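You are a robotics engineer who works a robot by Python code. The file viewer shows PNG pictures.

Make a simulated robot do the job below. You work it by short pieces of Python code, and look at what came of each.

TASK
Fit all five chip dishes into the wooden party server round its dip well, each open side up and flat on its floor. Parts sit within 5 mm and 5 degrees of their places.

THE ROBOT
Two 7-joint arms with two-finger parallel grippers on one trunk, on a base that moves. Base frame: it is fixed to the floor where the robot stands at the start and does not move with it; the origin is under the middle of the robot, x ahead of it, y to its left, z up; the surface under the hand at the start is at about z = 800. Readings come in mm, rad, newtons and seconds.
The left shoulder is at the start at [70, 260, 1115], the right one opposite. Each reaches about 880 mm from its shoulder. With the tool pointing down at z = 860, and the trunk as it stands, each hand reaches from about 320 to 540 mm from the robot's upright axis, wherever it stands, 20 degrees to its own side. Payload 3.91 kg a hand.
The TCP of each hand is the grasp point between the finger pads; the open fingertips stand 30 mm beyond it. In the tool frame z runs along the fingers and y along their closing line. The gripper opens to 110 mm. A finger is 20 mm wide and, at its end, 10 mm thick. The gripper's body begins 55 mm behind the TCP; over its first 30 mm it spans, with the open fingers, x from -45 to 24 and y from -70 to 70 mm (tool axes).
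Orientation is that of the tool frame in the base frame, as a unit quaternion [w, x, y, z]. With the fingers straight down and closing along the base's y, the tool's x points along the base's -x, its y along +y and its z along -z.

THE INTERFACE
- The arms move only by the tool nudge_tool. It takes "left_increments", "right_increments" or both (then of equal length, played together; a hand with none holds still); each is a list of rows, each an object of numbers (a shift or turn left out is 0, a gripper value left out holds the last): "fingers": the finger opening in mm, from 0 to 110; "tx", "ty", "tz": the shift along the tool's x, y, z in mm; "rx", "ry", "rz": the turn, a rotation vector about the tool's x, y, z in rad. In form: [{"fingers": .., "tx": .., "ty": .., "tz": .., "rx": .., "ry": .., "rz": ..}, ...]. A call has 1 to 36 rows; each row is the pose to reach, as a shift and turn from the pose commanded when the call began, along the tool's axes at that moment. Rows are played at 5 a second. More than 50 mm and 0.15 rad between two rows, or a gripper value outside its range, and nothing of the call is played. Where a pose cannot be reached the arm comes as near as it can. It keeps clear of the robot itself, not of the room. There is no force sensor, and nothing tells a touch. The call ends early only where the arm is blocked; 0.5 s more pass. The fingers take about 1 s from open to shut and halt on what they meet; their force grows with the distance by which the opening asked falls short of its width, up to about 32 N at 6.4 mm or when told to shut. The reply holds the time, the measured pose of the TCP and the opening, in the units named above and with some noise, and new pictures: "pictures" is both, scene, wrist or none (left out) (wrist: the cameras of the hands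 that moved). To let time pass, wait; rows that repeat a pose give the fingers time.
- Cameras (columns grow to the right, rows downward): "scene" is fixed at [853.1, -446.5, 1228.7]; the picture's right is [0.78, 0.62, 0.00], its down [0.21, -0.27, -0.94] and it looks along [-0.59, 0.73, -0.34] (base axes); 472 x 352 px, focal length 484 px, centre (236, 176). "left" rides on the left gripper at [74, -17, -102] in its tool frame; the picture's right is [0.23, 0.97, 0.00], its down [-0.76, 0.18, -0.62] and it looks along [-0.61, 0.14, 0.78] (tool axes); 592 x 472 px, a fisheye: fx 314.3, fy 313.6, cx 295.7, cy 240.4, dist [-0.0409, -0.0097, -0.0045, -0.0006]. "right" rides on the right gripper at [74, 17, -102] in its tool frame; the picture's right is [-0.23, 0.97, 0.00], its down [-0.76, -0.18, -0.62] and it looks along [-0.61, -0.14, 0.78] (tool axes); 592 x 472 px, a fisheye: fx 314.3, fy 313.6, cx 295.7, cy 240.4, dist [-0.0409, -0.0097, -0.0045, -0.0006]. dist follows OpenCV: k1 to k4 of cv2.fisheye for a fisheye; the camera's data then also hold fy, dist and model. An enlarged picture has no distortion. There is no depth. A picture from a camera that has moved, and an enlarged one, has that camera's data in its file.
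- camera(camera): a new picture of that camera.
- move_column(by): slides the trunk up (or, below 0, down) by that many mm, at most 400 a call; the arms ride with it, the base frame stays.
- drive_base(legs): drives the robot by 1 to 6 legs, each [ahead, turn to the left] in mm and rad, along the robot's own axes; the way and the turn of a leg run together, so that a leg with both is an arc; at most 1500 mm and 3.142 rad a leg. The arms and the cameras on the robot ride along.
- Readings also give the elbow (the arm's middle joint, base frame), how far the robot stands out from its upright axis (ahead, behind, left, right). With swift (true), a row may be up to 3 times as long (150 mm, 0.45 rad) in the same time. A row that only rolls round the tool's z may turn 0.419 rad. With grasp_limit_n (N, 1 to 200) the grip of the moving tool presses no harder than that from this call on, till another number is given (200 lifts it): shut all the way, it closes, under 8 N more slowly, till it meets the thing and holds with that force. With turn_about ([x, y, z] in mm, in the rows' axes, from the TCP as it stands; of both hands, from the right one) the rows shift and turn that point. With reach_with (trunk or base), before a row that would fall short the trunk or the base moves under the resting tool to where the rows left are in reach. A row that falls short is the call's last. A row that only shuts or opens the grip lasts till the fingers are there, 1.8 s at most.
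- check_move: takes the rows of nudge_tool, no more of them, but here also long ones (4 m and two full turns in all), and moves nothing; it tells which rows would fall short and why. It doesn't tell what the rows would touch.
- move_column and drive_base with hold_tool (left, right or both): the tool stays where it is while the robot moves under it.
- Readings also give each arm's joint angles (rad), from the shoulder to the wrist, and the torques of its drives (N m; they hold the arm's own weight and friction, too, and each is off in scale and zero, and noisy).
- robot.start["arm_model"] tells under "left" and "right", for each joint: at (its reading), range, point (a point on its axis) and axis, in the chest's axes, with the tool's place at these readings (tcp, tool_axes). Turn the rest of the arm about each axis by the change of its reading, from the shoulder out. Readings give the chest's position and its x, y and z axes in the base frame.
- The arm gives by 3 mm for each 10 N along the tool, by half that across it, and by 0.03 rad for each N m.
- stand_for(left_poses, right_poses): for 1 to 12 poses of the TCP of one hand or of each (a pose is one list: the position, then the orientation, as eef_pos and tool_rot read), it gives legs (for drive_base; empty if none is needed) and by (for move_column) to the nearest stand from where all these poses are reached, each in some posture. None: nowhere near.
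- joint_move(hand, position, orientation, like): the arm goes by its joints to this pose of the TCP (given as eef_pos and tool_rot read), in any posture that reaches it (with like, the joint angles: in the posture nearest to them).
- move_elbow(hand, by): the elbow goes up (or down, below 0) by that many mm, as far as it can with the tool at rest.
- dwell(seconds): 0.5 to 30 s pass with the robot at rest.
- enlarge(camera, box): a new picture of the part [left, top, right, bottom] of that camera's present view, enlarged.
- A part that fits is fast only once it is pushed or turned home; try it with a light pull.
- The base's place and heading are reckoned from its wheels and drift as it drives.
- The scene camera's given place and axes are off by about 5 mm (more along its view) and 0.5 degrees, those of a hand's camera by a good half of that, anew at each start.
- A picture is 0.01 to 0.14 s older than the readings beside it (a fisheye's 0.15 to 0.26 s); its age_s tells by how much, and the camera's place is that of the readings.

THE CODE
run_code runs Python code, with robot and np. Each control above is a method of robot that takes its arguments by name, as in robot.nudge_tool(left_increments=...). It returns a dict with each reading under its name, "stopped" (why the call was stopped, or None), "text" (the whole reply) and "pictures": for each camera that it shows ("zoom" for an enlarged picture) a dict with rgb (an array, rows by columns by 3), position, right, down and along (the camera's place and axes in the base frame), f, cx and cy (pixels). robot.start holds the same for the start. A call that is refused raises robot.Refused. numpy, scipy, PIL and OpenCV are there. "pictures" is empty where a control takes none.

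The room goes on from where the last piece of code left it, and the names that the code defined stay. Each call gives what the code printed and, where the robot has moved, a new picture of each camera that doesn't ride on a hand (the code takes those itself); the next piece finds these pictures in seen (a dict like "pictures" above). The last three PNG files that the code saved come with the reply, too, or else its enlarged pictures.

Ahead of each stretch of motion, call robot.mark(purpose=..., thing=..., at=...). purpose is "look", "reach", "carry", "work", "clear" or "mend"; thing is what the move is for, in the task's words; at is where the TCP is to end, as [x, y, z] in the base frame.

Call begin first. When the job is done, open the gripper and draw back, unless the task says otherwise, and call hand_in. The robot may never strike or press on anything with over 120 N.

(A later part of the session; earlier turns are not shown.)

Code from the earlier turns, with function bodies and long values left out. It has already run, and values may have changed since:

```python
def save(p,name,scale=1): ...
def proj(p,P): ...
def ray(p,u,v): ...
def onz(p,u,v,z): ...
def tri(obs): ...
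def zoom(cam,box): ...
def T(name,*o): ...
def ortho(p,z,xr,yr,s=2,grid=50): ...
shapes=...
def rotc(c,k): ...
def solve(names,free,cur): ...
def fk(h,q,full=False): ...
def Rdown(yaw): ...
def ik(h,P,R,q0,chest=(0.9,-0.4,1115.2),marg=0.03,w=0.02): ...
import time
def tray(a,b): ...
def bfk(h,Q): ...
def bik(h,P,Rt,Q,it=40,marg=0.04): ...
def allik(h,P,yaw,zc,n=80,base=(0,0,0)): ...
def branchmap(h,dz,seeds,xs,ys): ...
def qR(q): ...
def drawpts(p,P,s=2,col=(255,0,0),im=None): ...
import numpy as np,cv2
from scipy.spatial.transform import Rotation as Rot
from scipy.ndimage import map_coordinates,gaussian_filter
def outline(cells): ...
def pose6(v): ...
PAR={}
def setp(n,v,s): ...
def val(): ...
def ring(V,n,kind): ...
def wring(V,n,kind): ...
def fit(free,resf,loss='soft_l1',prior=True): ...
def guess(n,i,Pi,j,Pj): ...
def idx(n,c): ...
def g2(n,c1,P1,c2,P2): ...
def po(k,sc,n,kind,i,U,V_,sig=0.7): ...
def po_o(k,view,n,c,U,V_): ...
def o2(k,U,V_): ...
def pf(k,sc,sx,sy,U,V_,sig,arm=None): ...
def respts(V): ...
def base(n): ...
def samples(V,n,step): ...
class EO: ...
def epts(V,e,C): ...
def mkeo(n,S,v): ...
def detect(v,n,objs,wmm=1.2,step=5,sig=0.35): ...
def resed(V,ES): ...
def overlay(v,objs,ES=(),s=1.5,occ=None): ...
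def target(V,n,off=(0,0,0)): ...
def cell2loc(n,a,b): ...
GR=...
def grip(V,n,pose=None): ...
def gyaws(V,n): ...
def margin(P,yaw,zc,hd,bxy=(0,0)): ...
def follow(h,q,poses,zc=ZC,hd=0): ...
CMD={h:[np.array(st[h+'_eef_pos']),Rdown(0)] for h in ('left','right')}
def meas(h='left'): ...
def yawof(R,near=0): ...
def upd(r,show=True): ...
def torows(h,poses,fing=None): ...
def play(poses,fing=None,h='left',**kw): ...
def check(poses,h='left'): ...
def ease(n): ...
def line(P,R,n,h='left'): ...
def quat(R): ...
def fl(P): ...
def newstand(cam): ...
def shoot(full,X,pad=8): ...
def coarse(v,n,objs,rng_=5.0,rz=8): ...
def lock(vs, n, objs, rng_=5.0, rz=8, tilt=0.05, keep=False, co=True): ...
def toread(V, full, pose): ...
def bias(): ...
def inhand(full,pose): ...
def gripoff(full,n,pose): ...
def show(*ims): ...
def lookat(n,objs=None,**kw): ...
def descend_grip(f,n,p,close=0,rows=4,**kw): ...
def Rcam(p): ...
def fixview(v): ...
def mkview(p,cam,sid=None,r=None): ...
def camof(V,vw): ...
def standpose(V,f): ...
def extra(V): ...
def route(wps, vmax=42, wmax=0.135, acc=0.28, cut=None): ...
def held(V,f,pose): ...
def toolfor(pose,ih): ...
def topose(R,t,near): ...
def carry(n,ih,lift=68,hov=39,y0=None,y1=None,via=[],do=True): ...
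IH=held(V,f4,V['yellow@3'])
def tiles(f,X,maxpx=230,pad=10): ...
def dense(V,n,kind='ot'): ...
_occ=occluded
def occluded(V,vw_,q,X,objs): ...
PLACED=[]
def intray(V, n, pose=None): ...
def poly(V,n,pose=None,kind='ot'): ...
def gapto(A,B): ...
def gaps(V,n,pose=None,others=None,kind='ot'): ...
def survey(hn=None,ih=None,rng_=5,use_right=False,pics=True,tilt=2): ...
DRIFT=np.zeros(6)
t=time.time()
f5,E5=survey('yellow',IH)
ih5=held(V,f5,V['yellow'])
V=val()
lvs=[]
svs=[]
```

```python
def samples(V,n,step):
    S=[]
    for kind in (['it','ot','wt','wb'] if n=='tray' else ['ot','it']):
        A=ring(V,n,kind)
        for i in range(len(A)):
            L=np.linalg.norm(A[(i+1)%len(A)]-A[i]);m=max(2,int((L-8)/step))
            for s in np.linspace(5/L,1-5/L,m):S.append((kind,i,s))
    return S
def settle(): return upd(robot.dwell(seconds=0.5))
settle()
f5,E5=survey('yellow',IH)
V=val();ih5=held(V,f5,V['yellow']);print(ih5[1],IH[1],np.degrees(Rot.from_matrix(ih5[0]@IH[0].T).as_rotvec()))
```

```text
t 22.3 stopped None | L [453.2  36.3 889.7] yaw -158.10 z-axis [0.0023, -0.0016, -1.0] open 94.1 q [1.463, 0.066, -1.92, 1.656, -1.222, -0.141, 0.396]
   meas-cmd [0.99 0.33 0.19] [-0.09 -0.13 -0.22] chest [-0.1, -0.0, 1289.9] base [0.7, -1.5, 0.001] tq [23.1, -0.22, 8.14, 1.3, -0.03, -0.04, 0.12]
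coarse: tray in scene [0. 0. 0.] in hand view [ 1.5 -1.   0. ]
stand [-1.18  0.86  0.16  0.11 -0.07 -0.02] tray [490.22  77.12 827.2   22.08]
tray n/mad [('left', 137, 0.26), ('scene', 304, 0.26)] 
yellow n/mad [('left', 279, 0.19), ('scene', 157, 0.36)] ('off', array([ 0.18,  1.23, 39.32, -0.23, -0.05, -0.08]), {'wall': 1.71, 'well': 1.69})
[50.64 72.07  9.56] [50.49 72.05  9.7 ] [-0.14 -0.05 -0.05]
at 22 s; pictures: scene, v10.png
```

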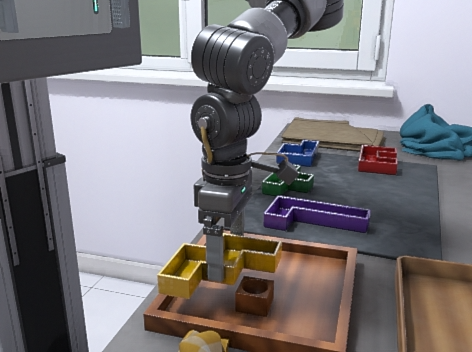

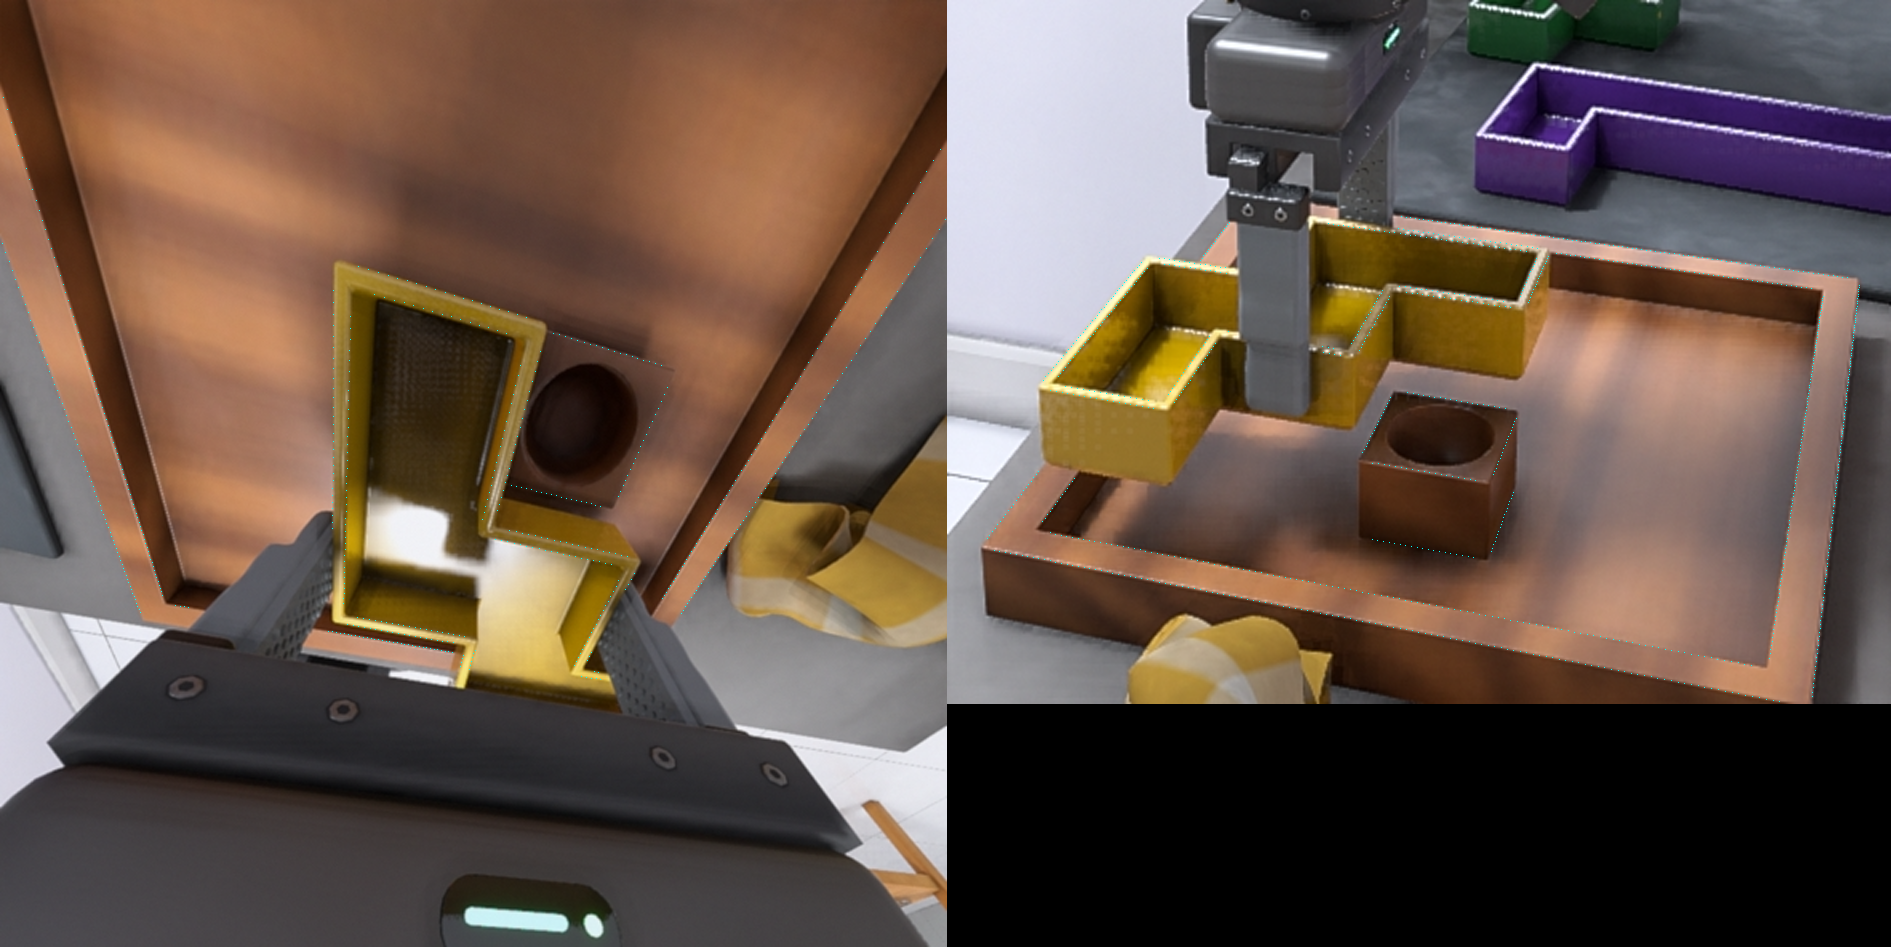

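```python
def lower(n,f,off=(0,0,0),press=0.7,zs=(0.15,0.4,0.68,0.9,1.0),level=False,upto=None):
    V=val();ih=held(V,f,V[n]);P,R=standpose(V,f);tg=target(V,n)
    c=np.r_[np.mean(shapes[n],0)*48,-15];Rd,td=pose6(V[n]);Rg,tgp=pose6(tg);Rt,_=pose6(V['tray'])
    w=Rot.from_matrix(Rg@Rd.T).as_rotvec();w[2]+=np.radians(off[2])
    if not level:w[:2]=0
    dR=Rot.from_rotvec(w).as_matrix();cw=Rd@c+td;cg=Rg@c+tgp+Rt@[off[0],off[1],-press if upto is None else upto]
    dP=cg+dR@(P-cw)-P;P0,R0=CMD['left'];print('move',dP,np.degrees(w))
    poses=[(P0+[dP[0],dP[1],dP[2]*s],dR@R0) for s in zs]
    robot.mark(purpose='carry',thing=n+' chip dish',at=fl(poses[-1][0]))
    play(poses);settle();return ih
ih5=lower('yellow',f5)
f6,E6=survey('yellow',ih5,rng_=3)
```

```text
move [  0.23  -1.21 -40.02] [0.   0.   0.23]
t 23.6 stopped None | L [453.   34.6 850.4] yaw -157.63 z-axis [0.0024, -0.0016, -1.0] open 94.1 q [1.389, 0.044, -1.958, 1.566, -1.173, -0.183, 0.34]
   meas-cmd [ 0.56 -0.16  0.91] [-0.09 -0.13  0.03] chest [-0.2, 0.1, 1290.0] base [0.7, -1.5, 0.001] tq [21.4, -1.47, 7.1, 0.93, -0.08, -0.2, 0.13]
t 24.1 stopped None | L [453.   34.6 850.5] yaw -157.63 z-axis [0.0024, -0.0016, -1.0] open 94.1 q [1.389, 0.045, -1.958, 1.566, -1.173, -0.183, 0.34]
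   meas-cmd [ 0.56 -0.16  1.01] [-0.09 -0.13  0.03] chest [-0.3, -0.0, 1289.9] base [0.7, -1.5, 0.001] tq [21.71, -1.56, 7.02, 1.3, -0.17, 0.26, 0.03]
coarse: tray in scene [0. 0. 0.] in hand view [-1.5 -1.   0. ]
stand [ 1.5   1.11 -0.18 -0.   -0.2  -0.07] tray [490.2   77.11 827.23  22.09]
tray n/mad [('left', 94, 0.33), ('scene', 285, 0.27)] 
yellow n/mad [('left', 285, 0.32), ('scene', 130, 0.25)] ('off', array([ 2.06, -1.1 , -0.35,  0.34, -0.15, -0.26]), {'wall': 0.45, 'well': -0.28})
at 24 s; pictures: scene, v11.png
```

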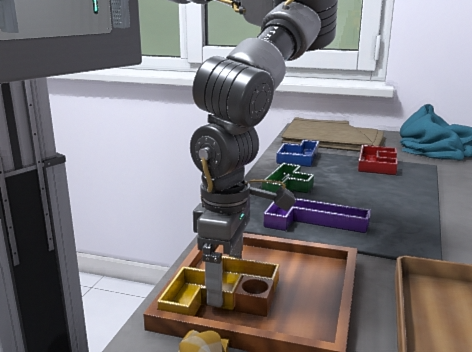

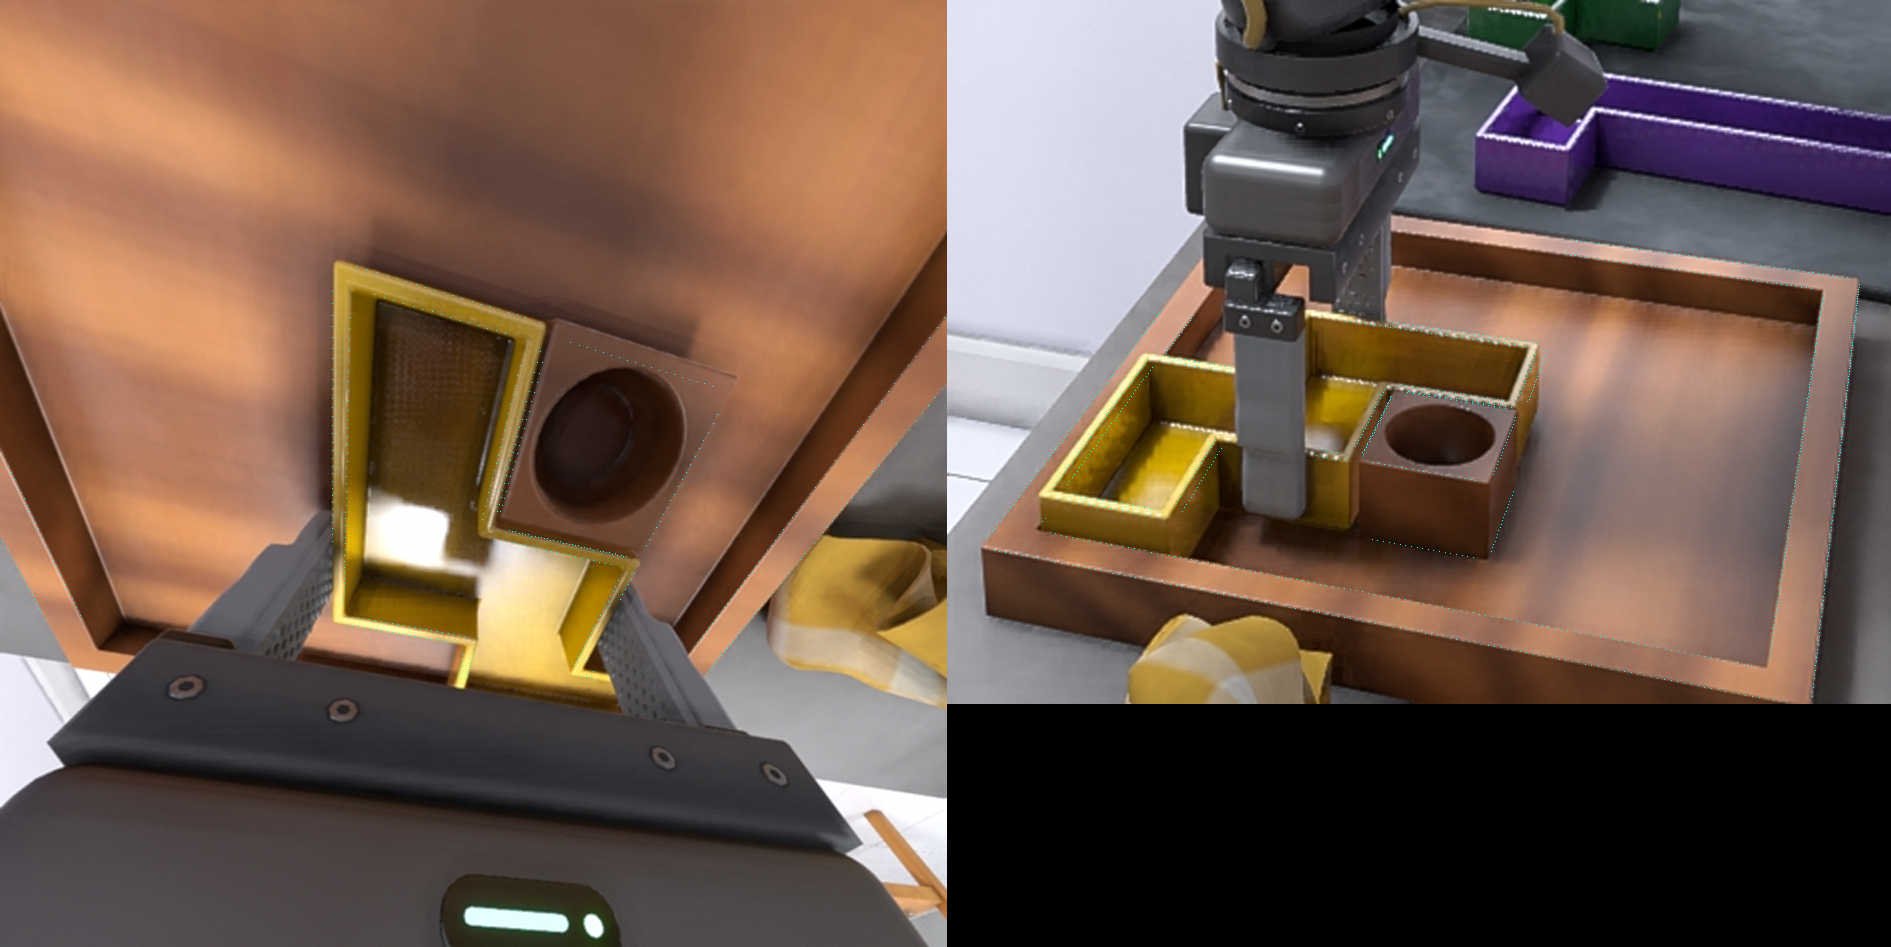

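```python
def coarse(v,n,objs,rng_=5.0,rz=8):
    V=val();q=camof(V,v);Xs=[];Ts=[];Ws=[]
    for m in ([n] if isinstance(n,str) else n):
        e=mkeo(m,[s for s in samples(V,m,4) if s[0][1]=='t'],v);X,Tn,dn=epts(V,e,q['position']);ok=~occluded(V,v,q,X,objs)&((X-q['position'])@q['along']>20)
        Xs.append(X[ok]);Ts.append(Tn[ok]);Ws.append(np.where(e.kind=='wt',2.,1)[ok])
    X=np.concatenate(Xs);Tn=np.concatenate(Ts);Wt=np.concatenate(Ws)
    H,W=q['rgb'].shape[:2];uv=proj(q,X);m=(uv[:,0]>=0)&(uv[:,0]<W)&(uv[:,1]>=0)&(uv[:,1]<H);X=X[m];Tn=Tn[m];Wt=Wt[m]
    ppm=q['f']/np.mean((X-q['position'])@q['along']);sg=max(0.8,0.4*ppm)
    g=gaussian_filter(q['rgb'].astype(float),(sg,sg,0));gy,gx=np.gradient(g,axis=(0,1))
    t=proj(q,X+Tn)-proj(q,X);t/=np.linalg.norm(t,axis=1)[:,None];best=(-1,None)
    vd=X.mean(0)-q['position'];vd/=vd[2];a=np.arange(-rng_,rng_+.01,.5);D0=np.array([[x,y,0] for x in a for y in a])
    for dz in np.arange(-rz,rz+.1,1.0):
        D=D0+vd*dz;uv=np.floor(proj(q,X[None]+D[:,None])).astype(int);u=np.clip(uv[...,0],0,W-1);w=np.clip(uv[...,1],0,H-1)
        gm=np.linalg.norm(gx[w,u]*-t[None,:,1:2]+gy[w,u]*t[None,:,0:1],axis=2)*sg
        sc=(gm/(gm+8)*Wt).sum(1);i=sc.argmax()
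        if sc[i]>best[0]:best=(sc[i],D[i])
    return best[1]
def survey(hn=None,ih=None,rng_=4,co=True,pics=True,tilt=2,drift=None):
    f=newstand('left');s=newstand('scene');s['hands']=[f];sid=f['sid'];dr=np.array(DRIFT if drift is None else drift,float)
    PAR[sid][0]=dr.copy();PAR[sid][1]=dr.copy();PAR[sid][2]=np.array([3,3,3,.25,.25,1.])
    objs=['tray']+PLACED+([hn] if hn else [])
    def sethn():
        if hn:
            P,R=standpose(val(),f);setp(hn,topose(R@ih[0],P+R@ih[1],target(val(),hn)[3]),[10,10,10,5,tilt,tilt])
    sethn();V=val()
    X=np.r_[dense(V,'tray','it'),dense(V,'tray'),dense(V,'tray','wt')]
    for m in PLACED:X=np.r_[X,dense(V,m)]
    def lz(box):
        v={k:x for k,x in f.items() if k!='g'};v['p']=zoom('left',box);return v
    lv=[lz(b) for b in ([60,40,300,280],[280,40,520,280],[180,15,420,150])];wide=lz([70,40,520,300])
    vh=tiles(f,dense(V,hn),330,12) if hn else []
    sv=tiles(s,X if not hn else np.r_[X,dense(V,hn)],125,8)
    ds=coarse(shoot(s,dense(V,'tray'),6),'tray',objs,3,0)
    if co:
        d=coarse(wide,['tray']+PLACED,objs,rng_,2);print('coarse: tray in scene',ds,'in hand view',d);PAR[sid][0][:3]-=d;sethn()
        if hn: PAR[hn][0][:3]+=coarse(vh[0],hn,objs,1.5,1)
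    for m in ['tray']+PLACED: PAR[m][1]=PAR[m][0].copy();PAR[m][2]=np.array([3,3,.3 if m=='tray' else 1,1,.01 if m=='tray' else .5,.01 if m=='tray' else .5])
    free=[sid]+objs
    for w in (1.4,1.0,0.7):
        ES=[e for e in [detect(v,m,objs,w,step=6) for v in lv+sv for m in objs]+[detect(v,hn,objs,w,step=4) for v in vh] if e]
        for e in ES:
            if e.v['cam']=='scene': e.sig=e.sig*1.5
        sd=fit(free,lambda V:resed(V,ES))
    V=val();print('stand',V[sid],'tray',V['tray'][:4])
    for m in objs:
        print(m,'n/mad',[(c,len(r),round(float(np.median(np.abs(r))),2)) for c in('left','scene') for E in [[e for e in ES if e.n==m and e.v['cam']==c]] if E for r in [resed(V,E)]],'' if m=='tray' else ('off',intray(V,m),gaps(V,m,others=objs[1:])))
    if pics:
        show(overlay(wide,objs,s=1.6),overlay(shoot(s,X if not hn else np.r_[X,dense(V,hn)],8),objs,s=2))
    return f,ES
DRIFT=val()[f5['sid']]*0.7
f6,E6=survey('yellow',ih5,co=False)
```

```text
stand [-1.65 -0.18 -0.2   0.02 -0.22 -0.02] tray [490.2   77.13 827.22  22.09]
tray n/mad [('left', 95, 0.32), ('scene', 283, 0.24)] 
yellow n/mad [('left', 277, 0.32), ('scene', 145, 0.31)] ('off', array([-1.31, -1.12, -0.35,  0.37, -0.14, -0.25]), {'wall': 0.39, 'well': 1.05})
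at 24 s; pictures: v12.png
```

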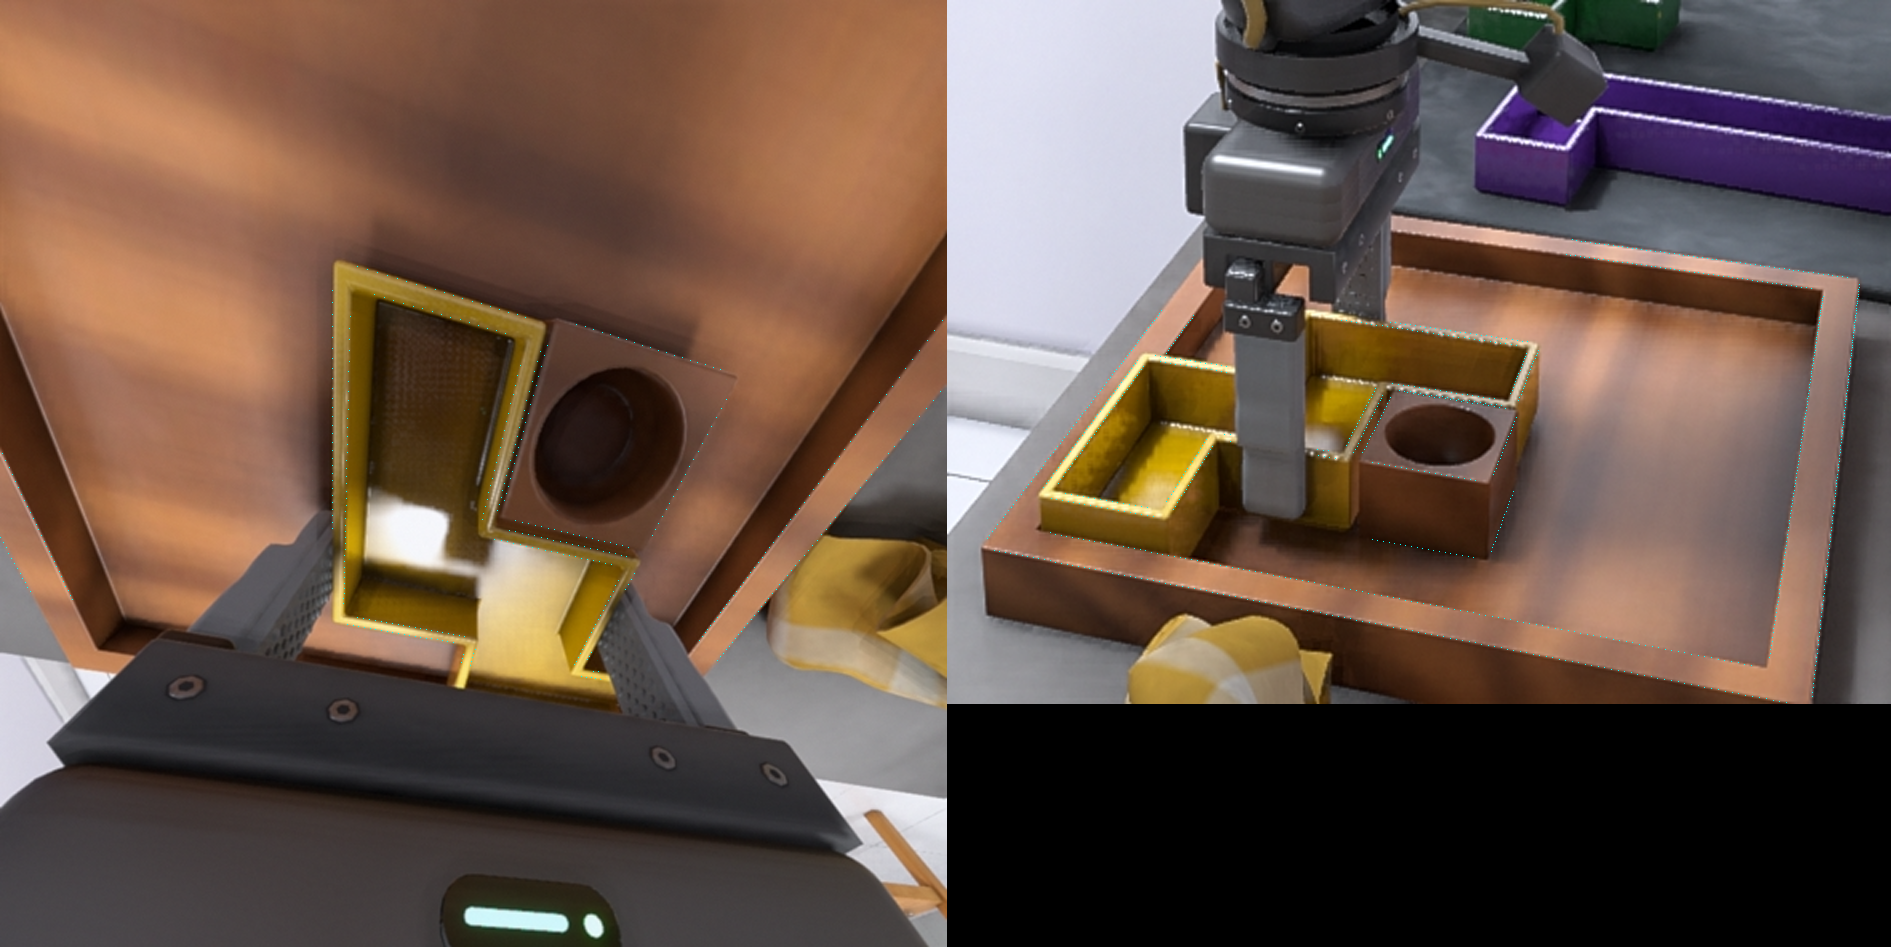

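```python
V=val();o=intray(V,'yellow');Rt,_=pose6(V['tray']);d=-Rt@[o[0],o[1],0]*0.9
P0,R0=CMD['left'];R1=Rot.from_euler('z',-o[3]*0.8,degrees=True).as_matrix()@R0
robot.mark(purpose='carry',thing='yellow chip dish',at=fl(P0+d))
play([(P0+d,R1)]);settle()
ih6=held(V,f6,V['yellow']);DRIFT=V[f6['sid']].copy()
f7,E7=survey('yellow',ih6,co=False,pics=False)
GR['purple']=((2.9,0),-360,-180,11)
V=val();yp0,yp1=gyaws(V,'purple');Pp=grip(V,'purple');P0,R0=CMD['left'];yc=yawof(R0,-160)
path=route([np.r_[P0,yc],np.r_[P0+[0,0,55],yc],np.r_[Pp[:2],905,yp0],np.r_[Pp[:2],884,yp0]],cut=[(25,40),(60,18)]);check(path);print(len(path),Pp,yp0)
# the purple carry, tested ahead
P1=grip(V,'purple',target(V,'purple'))
ahead=[(np.r_[Pp[:2],905],Rdown(yp0)),(Pp,Rdown(yp0))]+[(Pp+(P1-Pp)*s+[0,0,60],Rdown(yp0+(yp1-yp0)*s)) for s in np.linspace(0,1,8)]+[(P1,Rdown(yp1))]
check([(P0+[0,0,55],R0)]+ahead)
```

```text
t 24.7 stopped None | L [452.9  35.7 850.9] yaw -158.10 z-axis [0.0027, -0.0035, -1.0] open 94.1 q [1.389, 0.049, -1.96, 1.569, -1.169, -0.183, 0.33]
   meas-cmd [-0.25 -0.43  1.41] [-0.2  -0.16 -0.15] chest [-0.6, -0.3, 1289.9] base [0.7, -1.5, 0.001] tq [21.96, -1.13, 6.81, 0.89, -0.52, 0.19, 0.18]
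t 25.2 stopped None | L [453.2  36.  850.9] yaw -157.99 z-axis [0.0023, -0.0016, -1.0] open 94.1 q [1.389, 0.047, -1.96, 1.567, -1.171, -0.182, 0.332]
   meas-cmd [ 0.05 -0.13  1.41] [-0.09 -0.13 -0.03] chest [-0.4, -0.1, 1289.9] base [0.7, -1.5, 0.001] tq [21.61, -0.3, 6.89, 1.57, -0.11, 0.0, -0.13]
stand [-1.63 -0.06 -0.64  0.07 -0.23 -0.1 ] tray [490.19  77.12 827.19  22.09]
tray n/mad [('left', 97, 0.32), ('scene', 285, 0.27)] 
yellow n/mad [('left', 277, 0.29), ('scene', 145, 0.3)] ('off', array([-0.67,  0.26, -0.38, -0.09, -0.12, -0.23]), {'wall': 1.02, 'well': 2.06})
every row is in reach
12 [422.98 337.88 858.24] -163.2104726736448
every row is in reach
at 25 s; pictures: scene, 140_zoom.png, 141_zoom.png, 142_zoom.png
```

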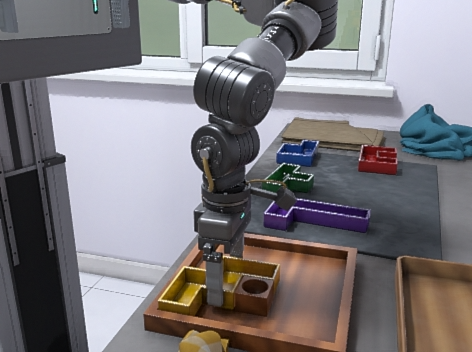

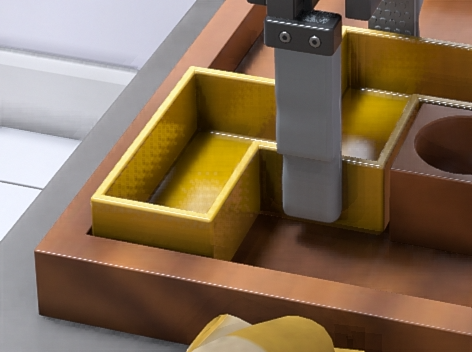

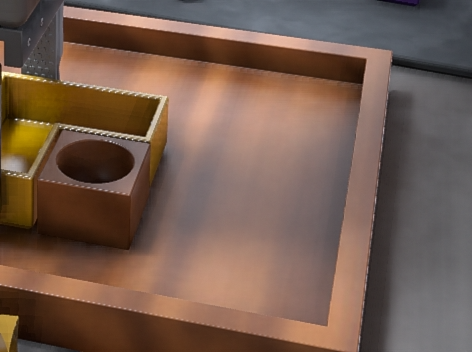

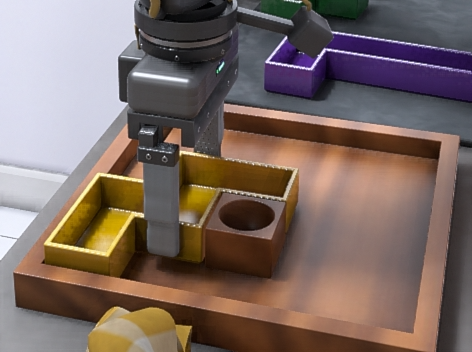

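```python
robot.mark(purpose='clear',thing='yellow chip dish',at=fl(CMD['left'][0]+[0,0,55]))
play([tuple(CMD['left'])],[108])
PLACED.append('yellow')
robot.mark(purpose='reach',thing='purple chip dish',at=fl(Pp))
play(path,[108 if i<4 else 76 for i in range(len(path))]);settle()
f8,v8,E8,p8=lookat('purple',objs=['purple','green'],rng_=4,rz=3)
```

```text
t 25.8 stopped None | L [452.8  35.5 848.5] yaw -158.10 z-axis [0.0023, -0.0016, -1.0] open 108.0 q [1.388, 0.047, -1.962, 1.564, -1.169, -0.182, 0.328]
   meas-cmd [-0.35 -0.63 -0.99] [-0.09 -0.13 -0.15] chest [-0.2, -0.1, 1289.9] base [0.7, -1.5, 0.001] tq [21.56, -0.69, 6.93, 1.16, -0.06, -0.05, 0.09]
t 28.7 stopped None | L [422.6 338.5 883.5] yaw -163.09 z-axis [0.0, 0.0, -1.0] open 76.0 q [1.518, 0.848, -2.063, 1.988, -1.091, -0.241, -0.187]
   meas-cmd [-0.38  0.62 -0.5 ] [0.   0.   0.12] chest [0.1, 0.1, 1288.6] base [0.7, -1.5, 0.001] tq [18.1, 0.2, 6.42, 1.61, -0.13, -0.12, 0.12]
t 29.2 stopped None | L [422.4 338.3 883.6] yaw -163.09 z-axis [0.0, 0.0, -1.0] open 76.0 q [1.517, 0.848, -2.063, 1.99, -1.091, -0.241, -0.185]
   meas-cmd [-0.58  0.42 -0.4 ] [0.   0.   0.12] chest [-0.0, 0.2, 1288.6] base [0.7, -1.5, 0.001] tq [17.89, 0.18, 6.56, 1.61, -0.07, -0.04, 0.17]
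lock purple [387.61 277.01 838.87  16.9   -0.    -0.01] shift [ 1.32  0.34 -0.35  0.11 -0.    0.01] sd [0.28 0.12 0.31 0.06 0.05 0.05] n 118 mad 0.34
grip point in tool frame, yaw error (array([ 1.69,  0.58, 25.72]), np.float64(0.1054695372877461))
at 29 s; pictures: scene, v13.png
```

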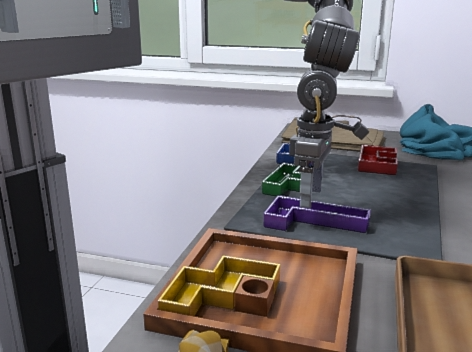

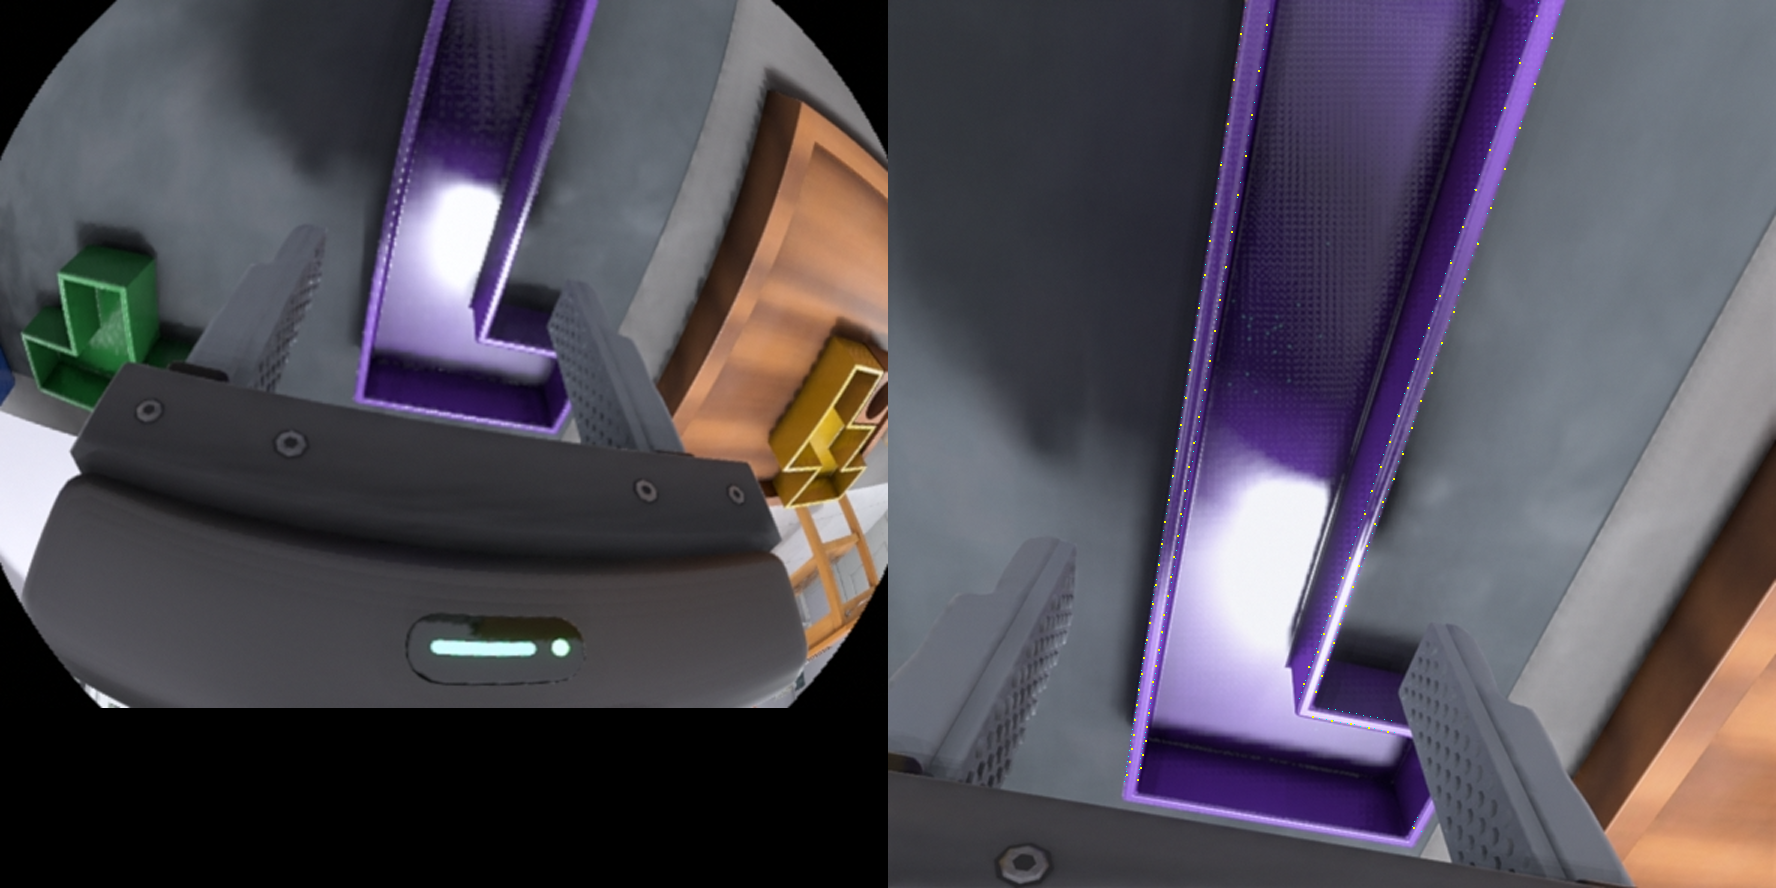

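```python
descend_grip(f8,'purple',p8,rows=3);settle()
f9,v9,E9,p9=lookat('purple',objs=['purple'],tilt=1,rng_=2,rz=2)
V=val();IH=held(V,f9,p9);print(IH[1])
path=carry('purple',IH,y0=-163,y1=-338,lift=66,hov=38)
print(np.array([np.r_[p,yawof(R,-250)] for p,R in path]))
```

```text
t 30.2 stopped None | L [425.4 338.6 857.6] yaw -163.09 z-axis [0.0, 0.0, -1.0] open 76.0 q [1.457, 0.833, -2.068, 1.927, -1.044, -0.265, -0.234]
   meas-cmd [ 0.65  0.74 -0.68] [0.   0.   0.22] chest [-0.0, 0.2, 1288.6] base [0.7, -1.5, 0.001] tq [18.45, 1.17, 6.39, 1.85, -0.21, -0.12, 0.14]
t 31.3 stopped None | L [425.3 338.4 857.6] yaw -163.09 z-axis [0.0, 0.0, -1.0] open 46.1 q [1.457, 0.833, -2.066, 1.929, -1.044, -0.265, -0.234]
   meas-cmd [ 0.55  0.54 -0.68] [0.   0.   0.22] chest [-0.0, 0.2, 1288.6] base [0.7, -1.5, 0.001] tq [18.35, 1.69, 6.52, 1.98, 0.06, -0.25, 0.25]
t 31.8 stopped None | L [425.4 338.4 857.6] yaw -163.09 z-axis [0.0, 0.0, -1.0] open 46.1 q [1.457, 0.833, -2.066, 1.927, -1.044, -0.265, -0.234]
   meas-cmd [ 0.65  0.54 -0.68] [0.   0.   0.22] chest [-0.0, 0.2, 1288.6] base [0.7, -1.5, 0.001] tq [17.9, 1.11, 5.96, 1.44, -0.11, 0.03, 0.12]
lock purple [387.86 277.17 838.19  16.7    0.03   0.06] shift [ 0.24  0.16 -0.68 -0.2   0.03  0.06] sd [0.63 0.31 0.96 0.1  0.98 0.43] n 89 mad 0.39
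grip point in tool frame, yaw error (array([-0.74, -0.13,  0.44]), np.float64(0.15581376518611023))
[-53.62  47.72  19.58]
27 rows [565.59   4.26 860.63] -163.31594221093255 -337.7532926274538
every row is in reach
[[ 424.75  337.86  869.95 -163.32]
 [ 424.75  337.86  893.3  -163.32]
 [ 428.7   328.52  916.48 -168.2 ]
 [ 434.9   313.84  922.64 -175.88]
 [ 441.1   299.15  924.23 -183.56]
 [ 447.29  284.47  924.34 -191.23]
 [ 453.49  269.79  924.35 -198.91]
 [ 459.69  255.1   924.37 -206.59]
 [ 465.89  240.42  924.38 -214.27]
 [ 472.09  225.73  924.4  -221.95]
 [ 478.29  211.05  924.41 -229.62]
 [ 484.49  196.37  924.43 -237.3 ]
 [ 490.69  181.68  924.44 -244.98]
 [ 496.89  167.    924.46 -252.66]
 [ 503.09  152.31  924.47 -260.34]
 [ 509.28  137.63  924.49 -268.01]
 [ 515.48  122.95  924.5  -275.69]
 [ 521.68  108.26  924.52 -283.37]
 [ 527.88   93.58  924.53 -291.05]
 [ 534.08   78.89  924.55 -298.73]
 [ 540.28   64.21  924.56 -306.41]
 [ 546.48   49.53  924.37 -314.08]
 [ 552.68   34.84  923.12 -321.76]
 [ 558.23   21.68  920.33 -328.64]
 [ 562.4    11.82  915.85 -333.8 ]
 [ 565.17    5.24  907.77 -337.24]
 [ 565.59    4.26  898.63 -337.75]]
at 32 s; pictures: scene, v14.png
```

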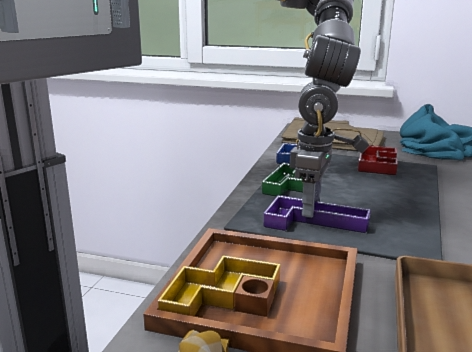

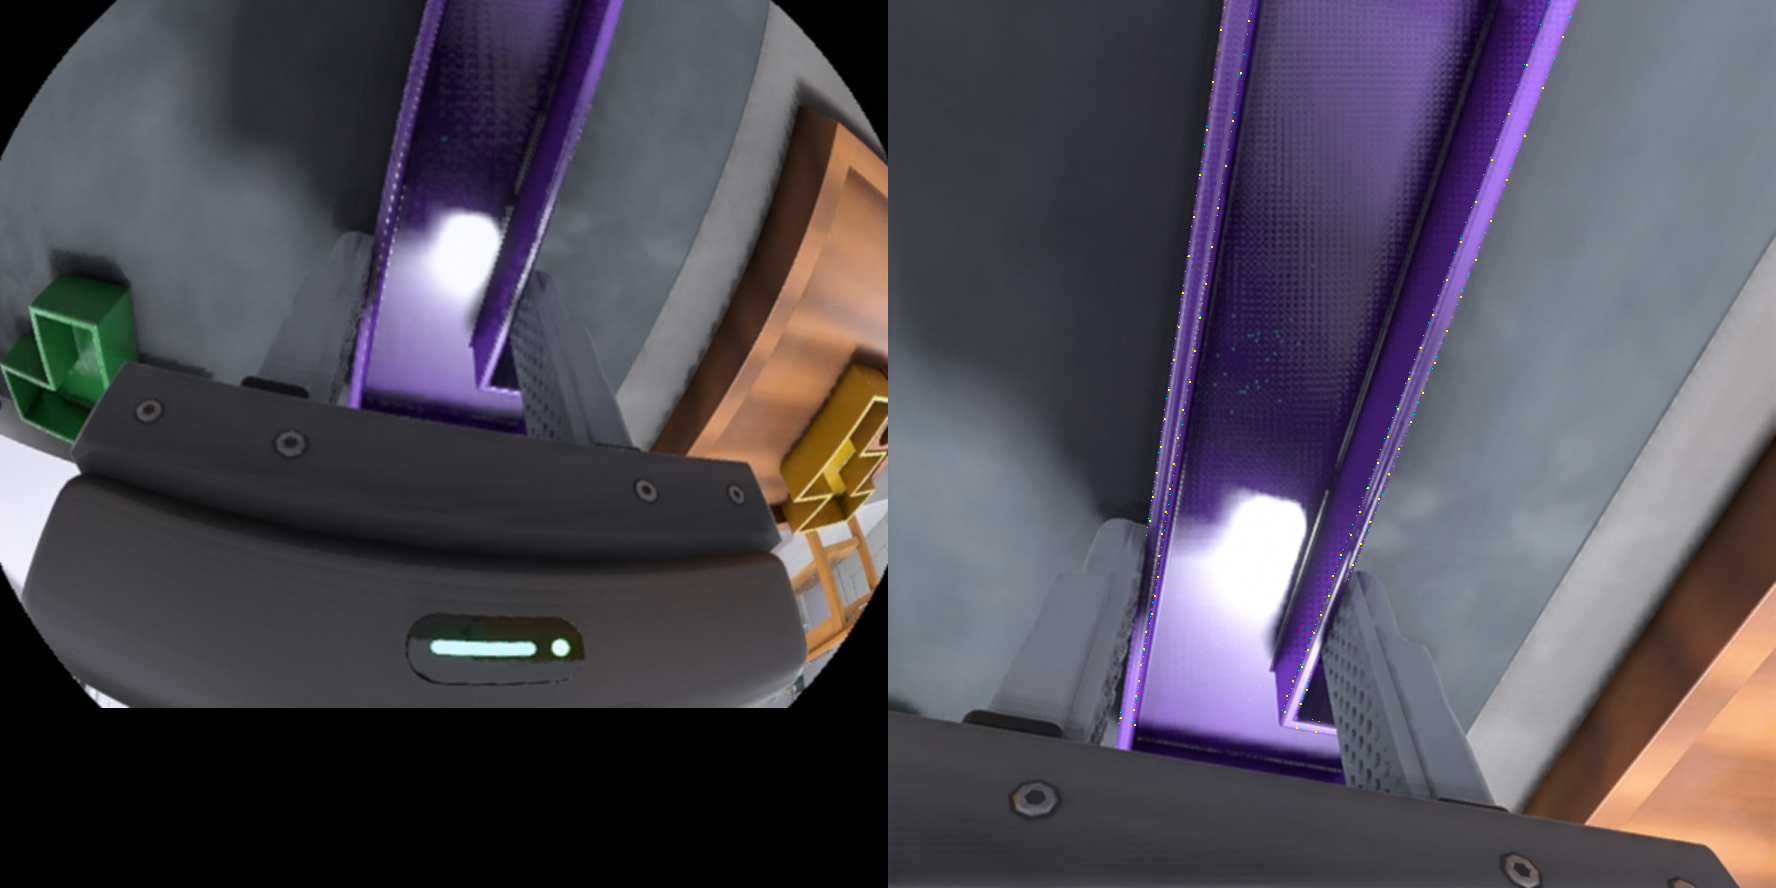

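```python
robot.mark(purpose='carry',thing='purple chip dish',at=fl(toolfor(target(V,'purple'),IH)[0]))
play(path);settle()
DRIFT=np.zeros(6)
f10,E10=survey('purple',IH)
V=val();ih=held(V,f10,V['purple']);print(ih[1],IH[1],np.degrees(Rot.from_matrix(ih[0]@IH[0].T).as_rotvec()))
```

```text
t 37.8 stopped None | L [566.4   4.2 900. ] yaw -337.85 z-axis [-0.002, -0.0004, -1.0] open 46.1 q [1.625, -0.185, -2.307, 1.14, -0.888, 0.339, -2.899]
   meas-cmd [ 0.81 -0.06  1.37] [-0.02  0.11 -0.1 ] chest [0.6, 0.1, 1291.7] base [0.7, -1.5, 0.001] tq [25.72, 1.35, 5.41, -2.24, -0.12, 0.03, 0.18]
t 38.3 stopped None | L [566.8   4.2 899.9] yaw -337.85 z-axis [-0.002, -0.0004, -1.0] open 46.1 q [1.623, -0.187, -2.307, 1.138, -0.888, 0.34, -2.899]
   meas-cmd [ 1.21 -0.06  1.27] [-0.02  0.11 -0.1 ] chest [0.8, -0.0, 1291.7] base [0.7, -1.5, 0.001] tq [25.13, -0.08, 5.26, -2.88, -0.16, -0.02, 0.05]
coarse: tray in scene [ 0.  -0.5  0. ] in hand view [1. 1. 0.]
stand [-0.82 -0.26 -0.62 -0.12  0.18  0.1 ] tray [490.14  77.13 827.11  22.11]
tray n/mad [('left', 106, 0.68), ('scene', 256, 0.45)] 
yellow n/mad [('left', 86, 0.11), ('scene', 75, 0.26)] ('off', array([-0.39, -0.15, -0.15,  0.1 , -0.08,  0.16]), {'wall': 1.5, 'well': 1.83, 'purple': 2.33})
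purple n/mad [('left', 246, 0.26), ('scene', 168, 0.24)] ('off', array([ 0.13, -0.47, 39.22,  0.14, -0.08,  0.15]), {'wall': 1.16, 'well': 2.39, 'yellow': 2.33})
[-53.64  47.84  18.9 ] [-53.62  47.72  19.58] [ 0.   -0.22 -0.06]
at 38 s; pictures: scene, v15.png
```

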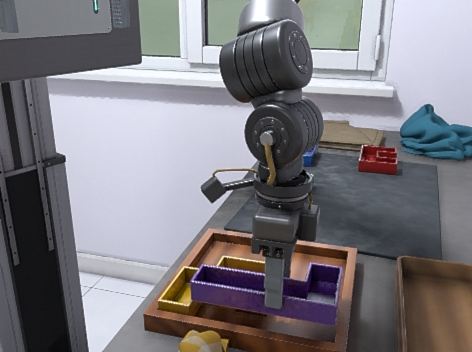

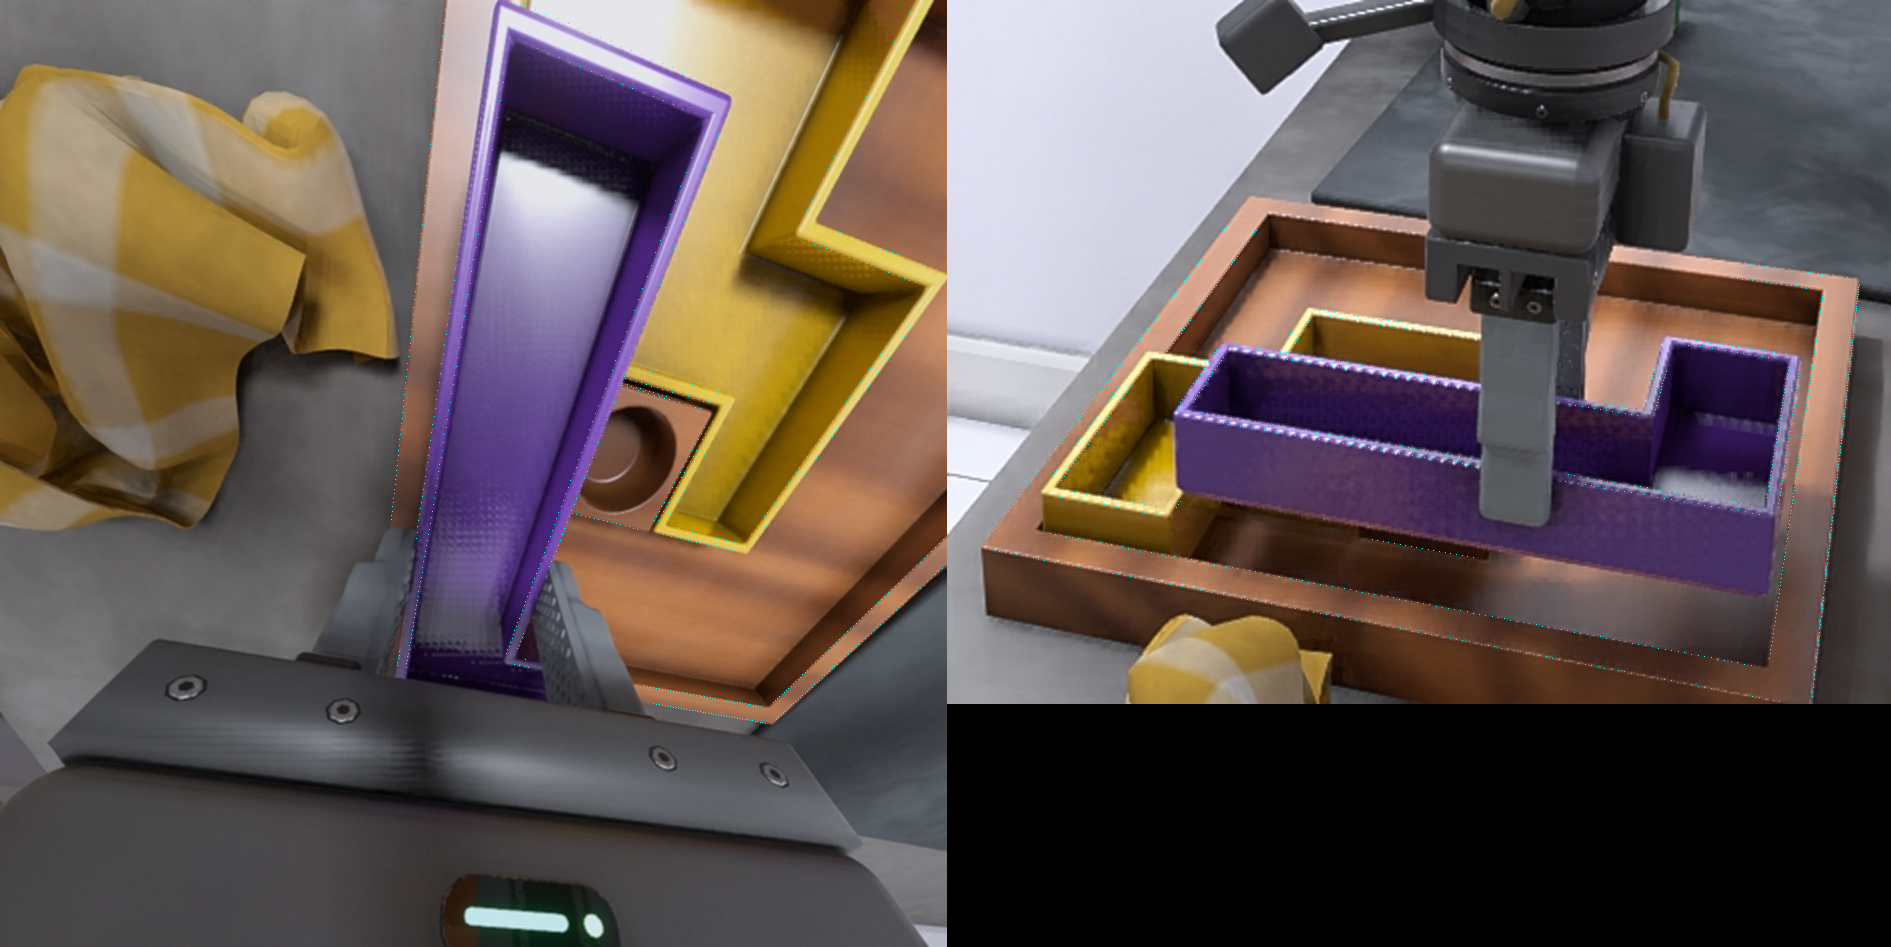

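```python
check([(CMD['left'][0]-[0,0,20],CMD['left'][1]),(CMD['left'][0]-[0,0,40],CMD['left'][1])])
ih=lower('purple',f10,press=0.3,zs=(0.12,0.3,0.52,0.74,0.92,1.0))
DRIFT=val()[f10['sid']].copy()
f11,E11=survey('purple',ih,rng_=2)
```

```text
every row is in reach
move [ -0.32   0.37 -39.52] [ 0.    0.   -0.14]
t 40.0 stopped None | L [564.8   3.4 859.6] yaw -337.85 z-axis [0.0, 0.0, -1.0] open 46.1 q [1.539, -0.213, -2.354, 1.054, -0.852, 0.326, -2.922]
   meas-cmd [-0.47 -1.23  0.49] [0.   0.   0.04] chest [0.3, -0.0, 1291.8] base [0.7, -1.5, 0.001] tq [23.94, -0.52, 4.35, -2.48, 0.03, 0.35, -0.05]
t 40.5 stopped None | L [564.7   3.2 859.6] yaw -337.74 z-axis [0.002, 0.0004, -1.0] open 46.1 q [1.539, -0.213, -2.354, 1.054, -0.852, 0.325, -2.922]
   meas-cmd [-0.57 -1.43  0.49] [ 0.02 -0.11  0.15] chest [0.2, -0.1, 1291.7] base [0.7, -1.5, 0.001] tq [24.16, 0.03, 4.88, -1.99, 0.1, -0.14, 0.12]
coarse: tray in scene [ 0.  -0.5  0. ] in hand view [-0.58 -1.37 -1.  ]
stand [-0.34  0.68  0.6   0.03  0.11 -0.21] tray [490.14  77.11 827.19  22.09]
tray n/mad [('left', 99, 0.87), ('scene', 225, 0.37)] 
yellow n/mad [('left', 67, 0.21), ('scene', 103, 0.25)] ('off', array([-0.37,  0.25, -0.28, -0.19,  0.  , -0.1 ]), {'wall': 1.22, 'well': 1.88, 'purple': 1.23})
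purple n/mad [('left', 250, 0.34), ('scene', 156, 0.17)] ('off', array([-1.17,  0.37, -0.27, -0.04,  0.08, -0.04]), {'wall': 2.17, 'well': 1.51, 'yellow': 1.23})
at 41 s; pictures: scene, v16.png
```

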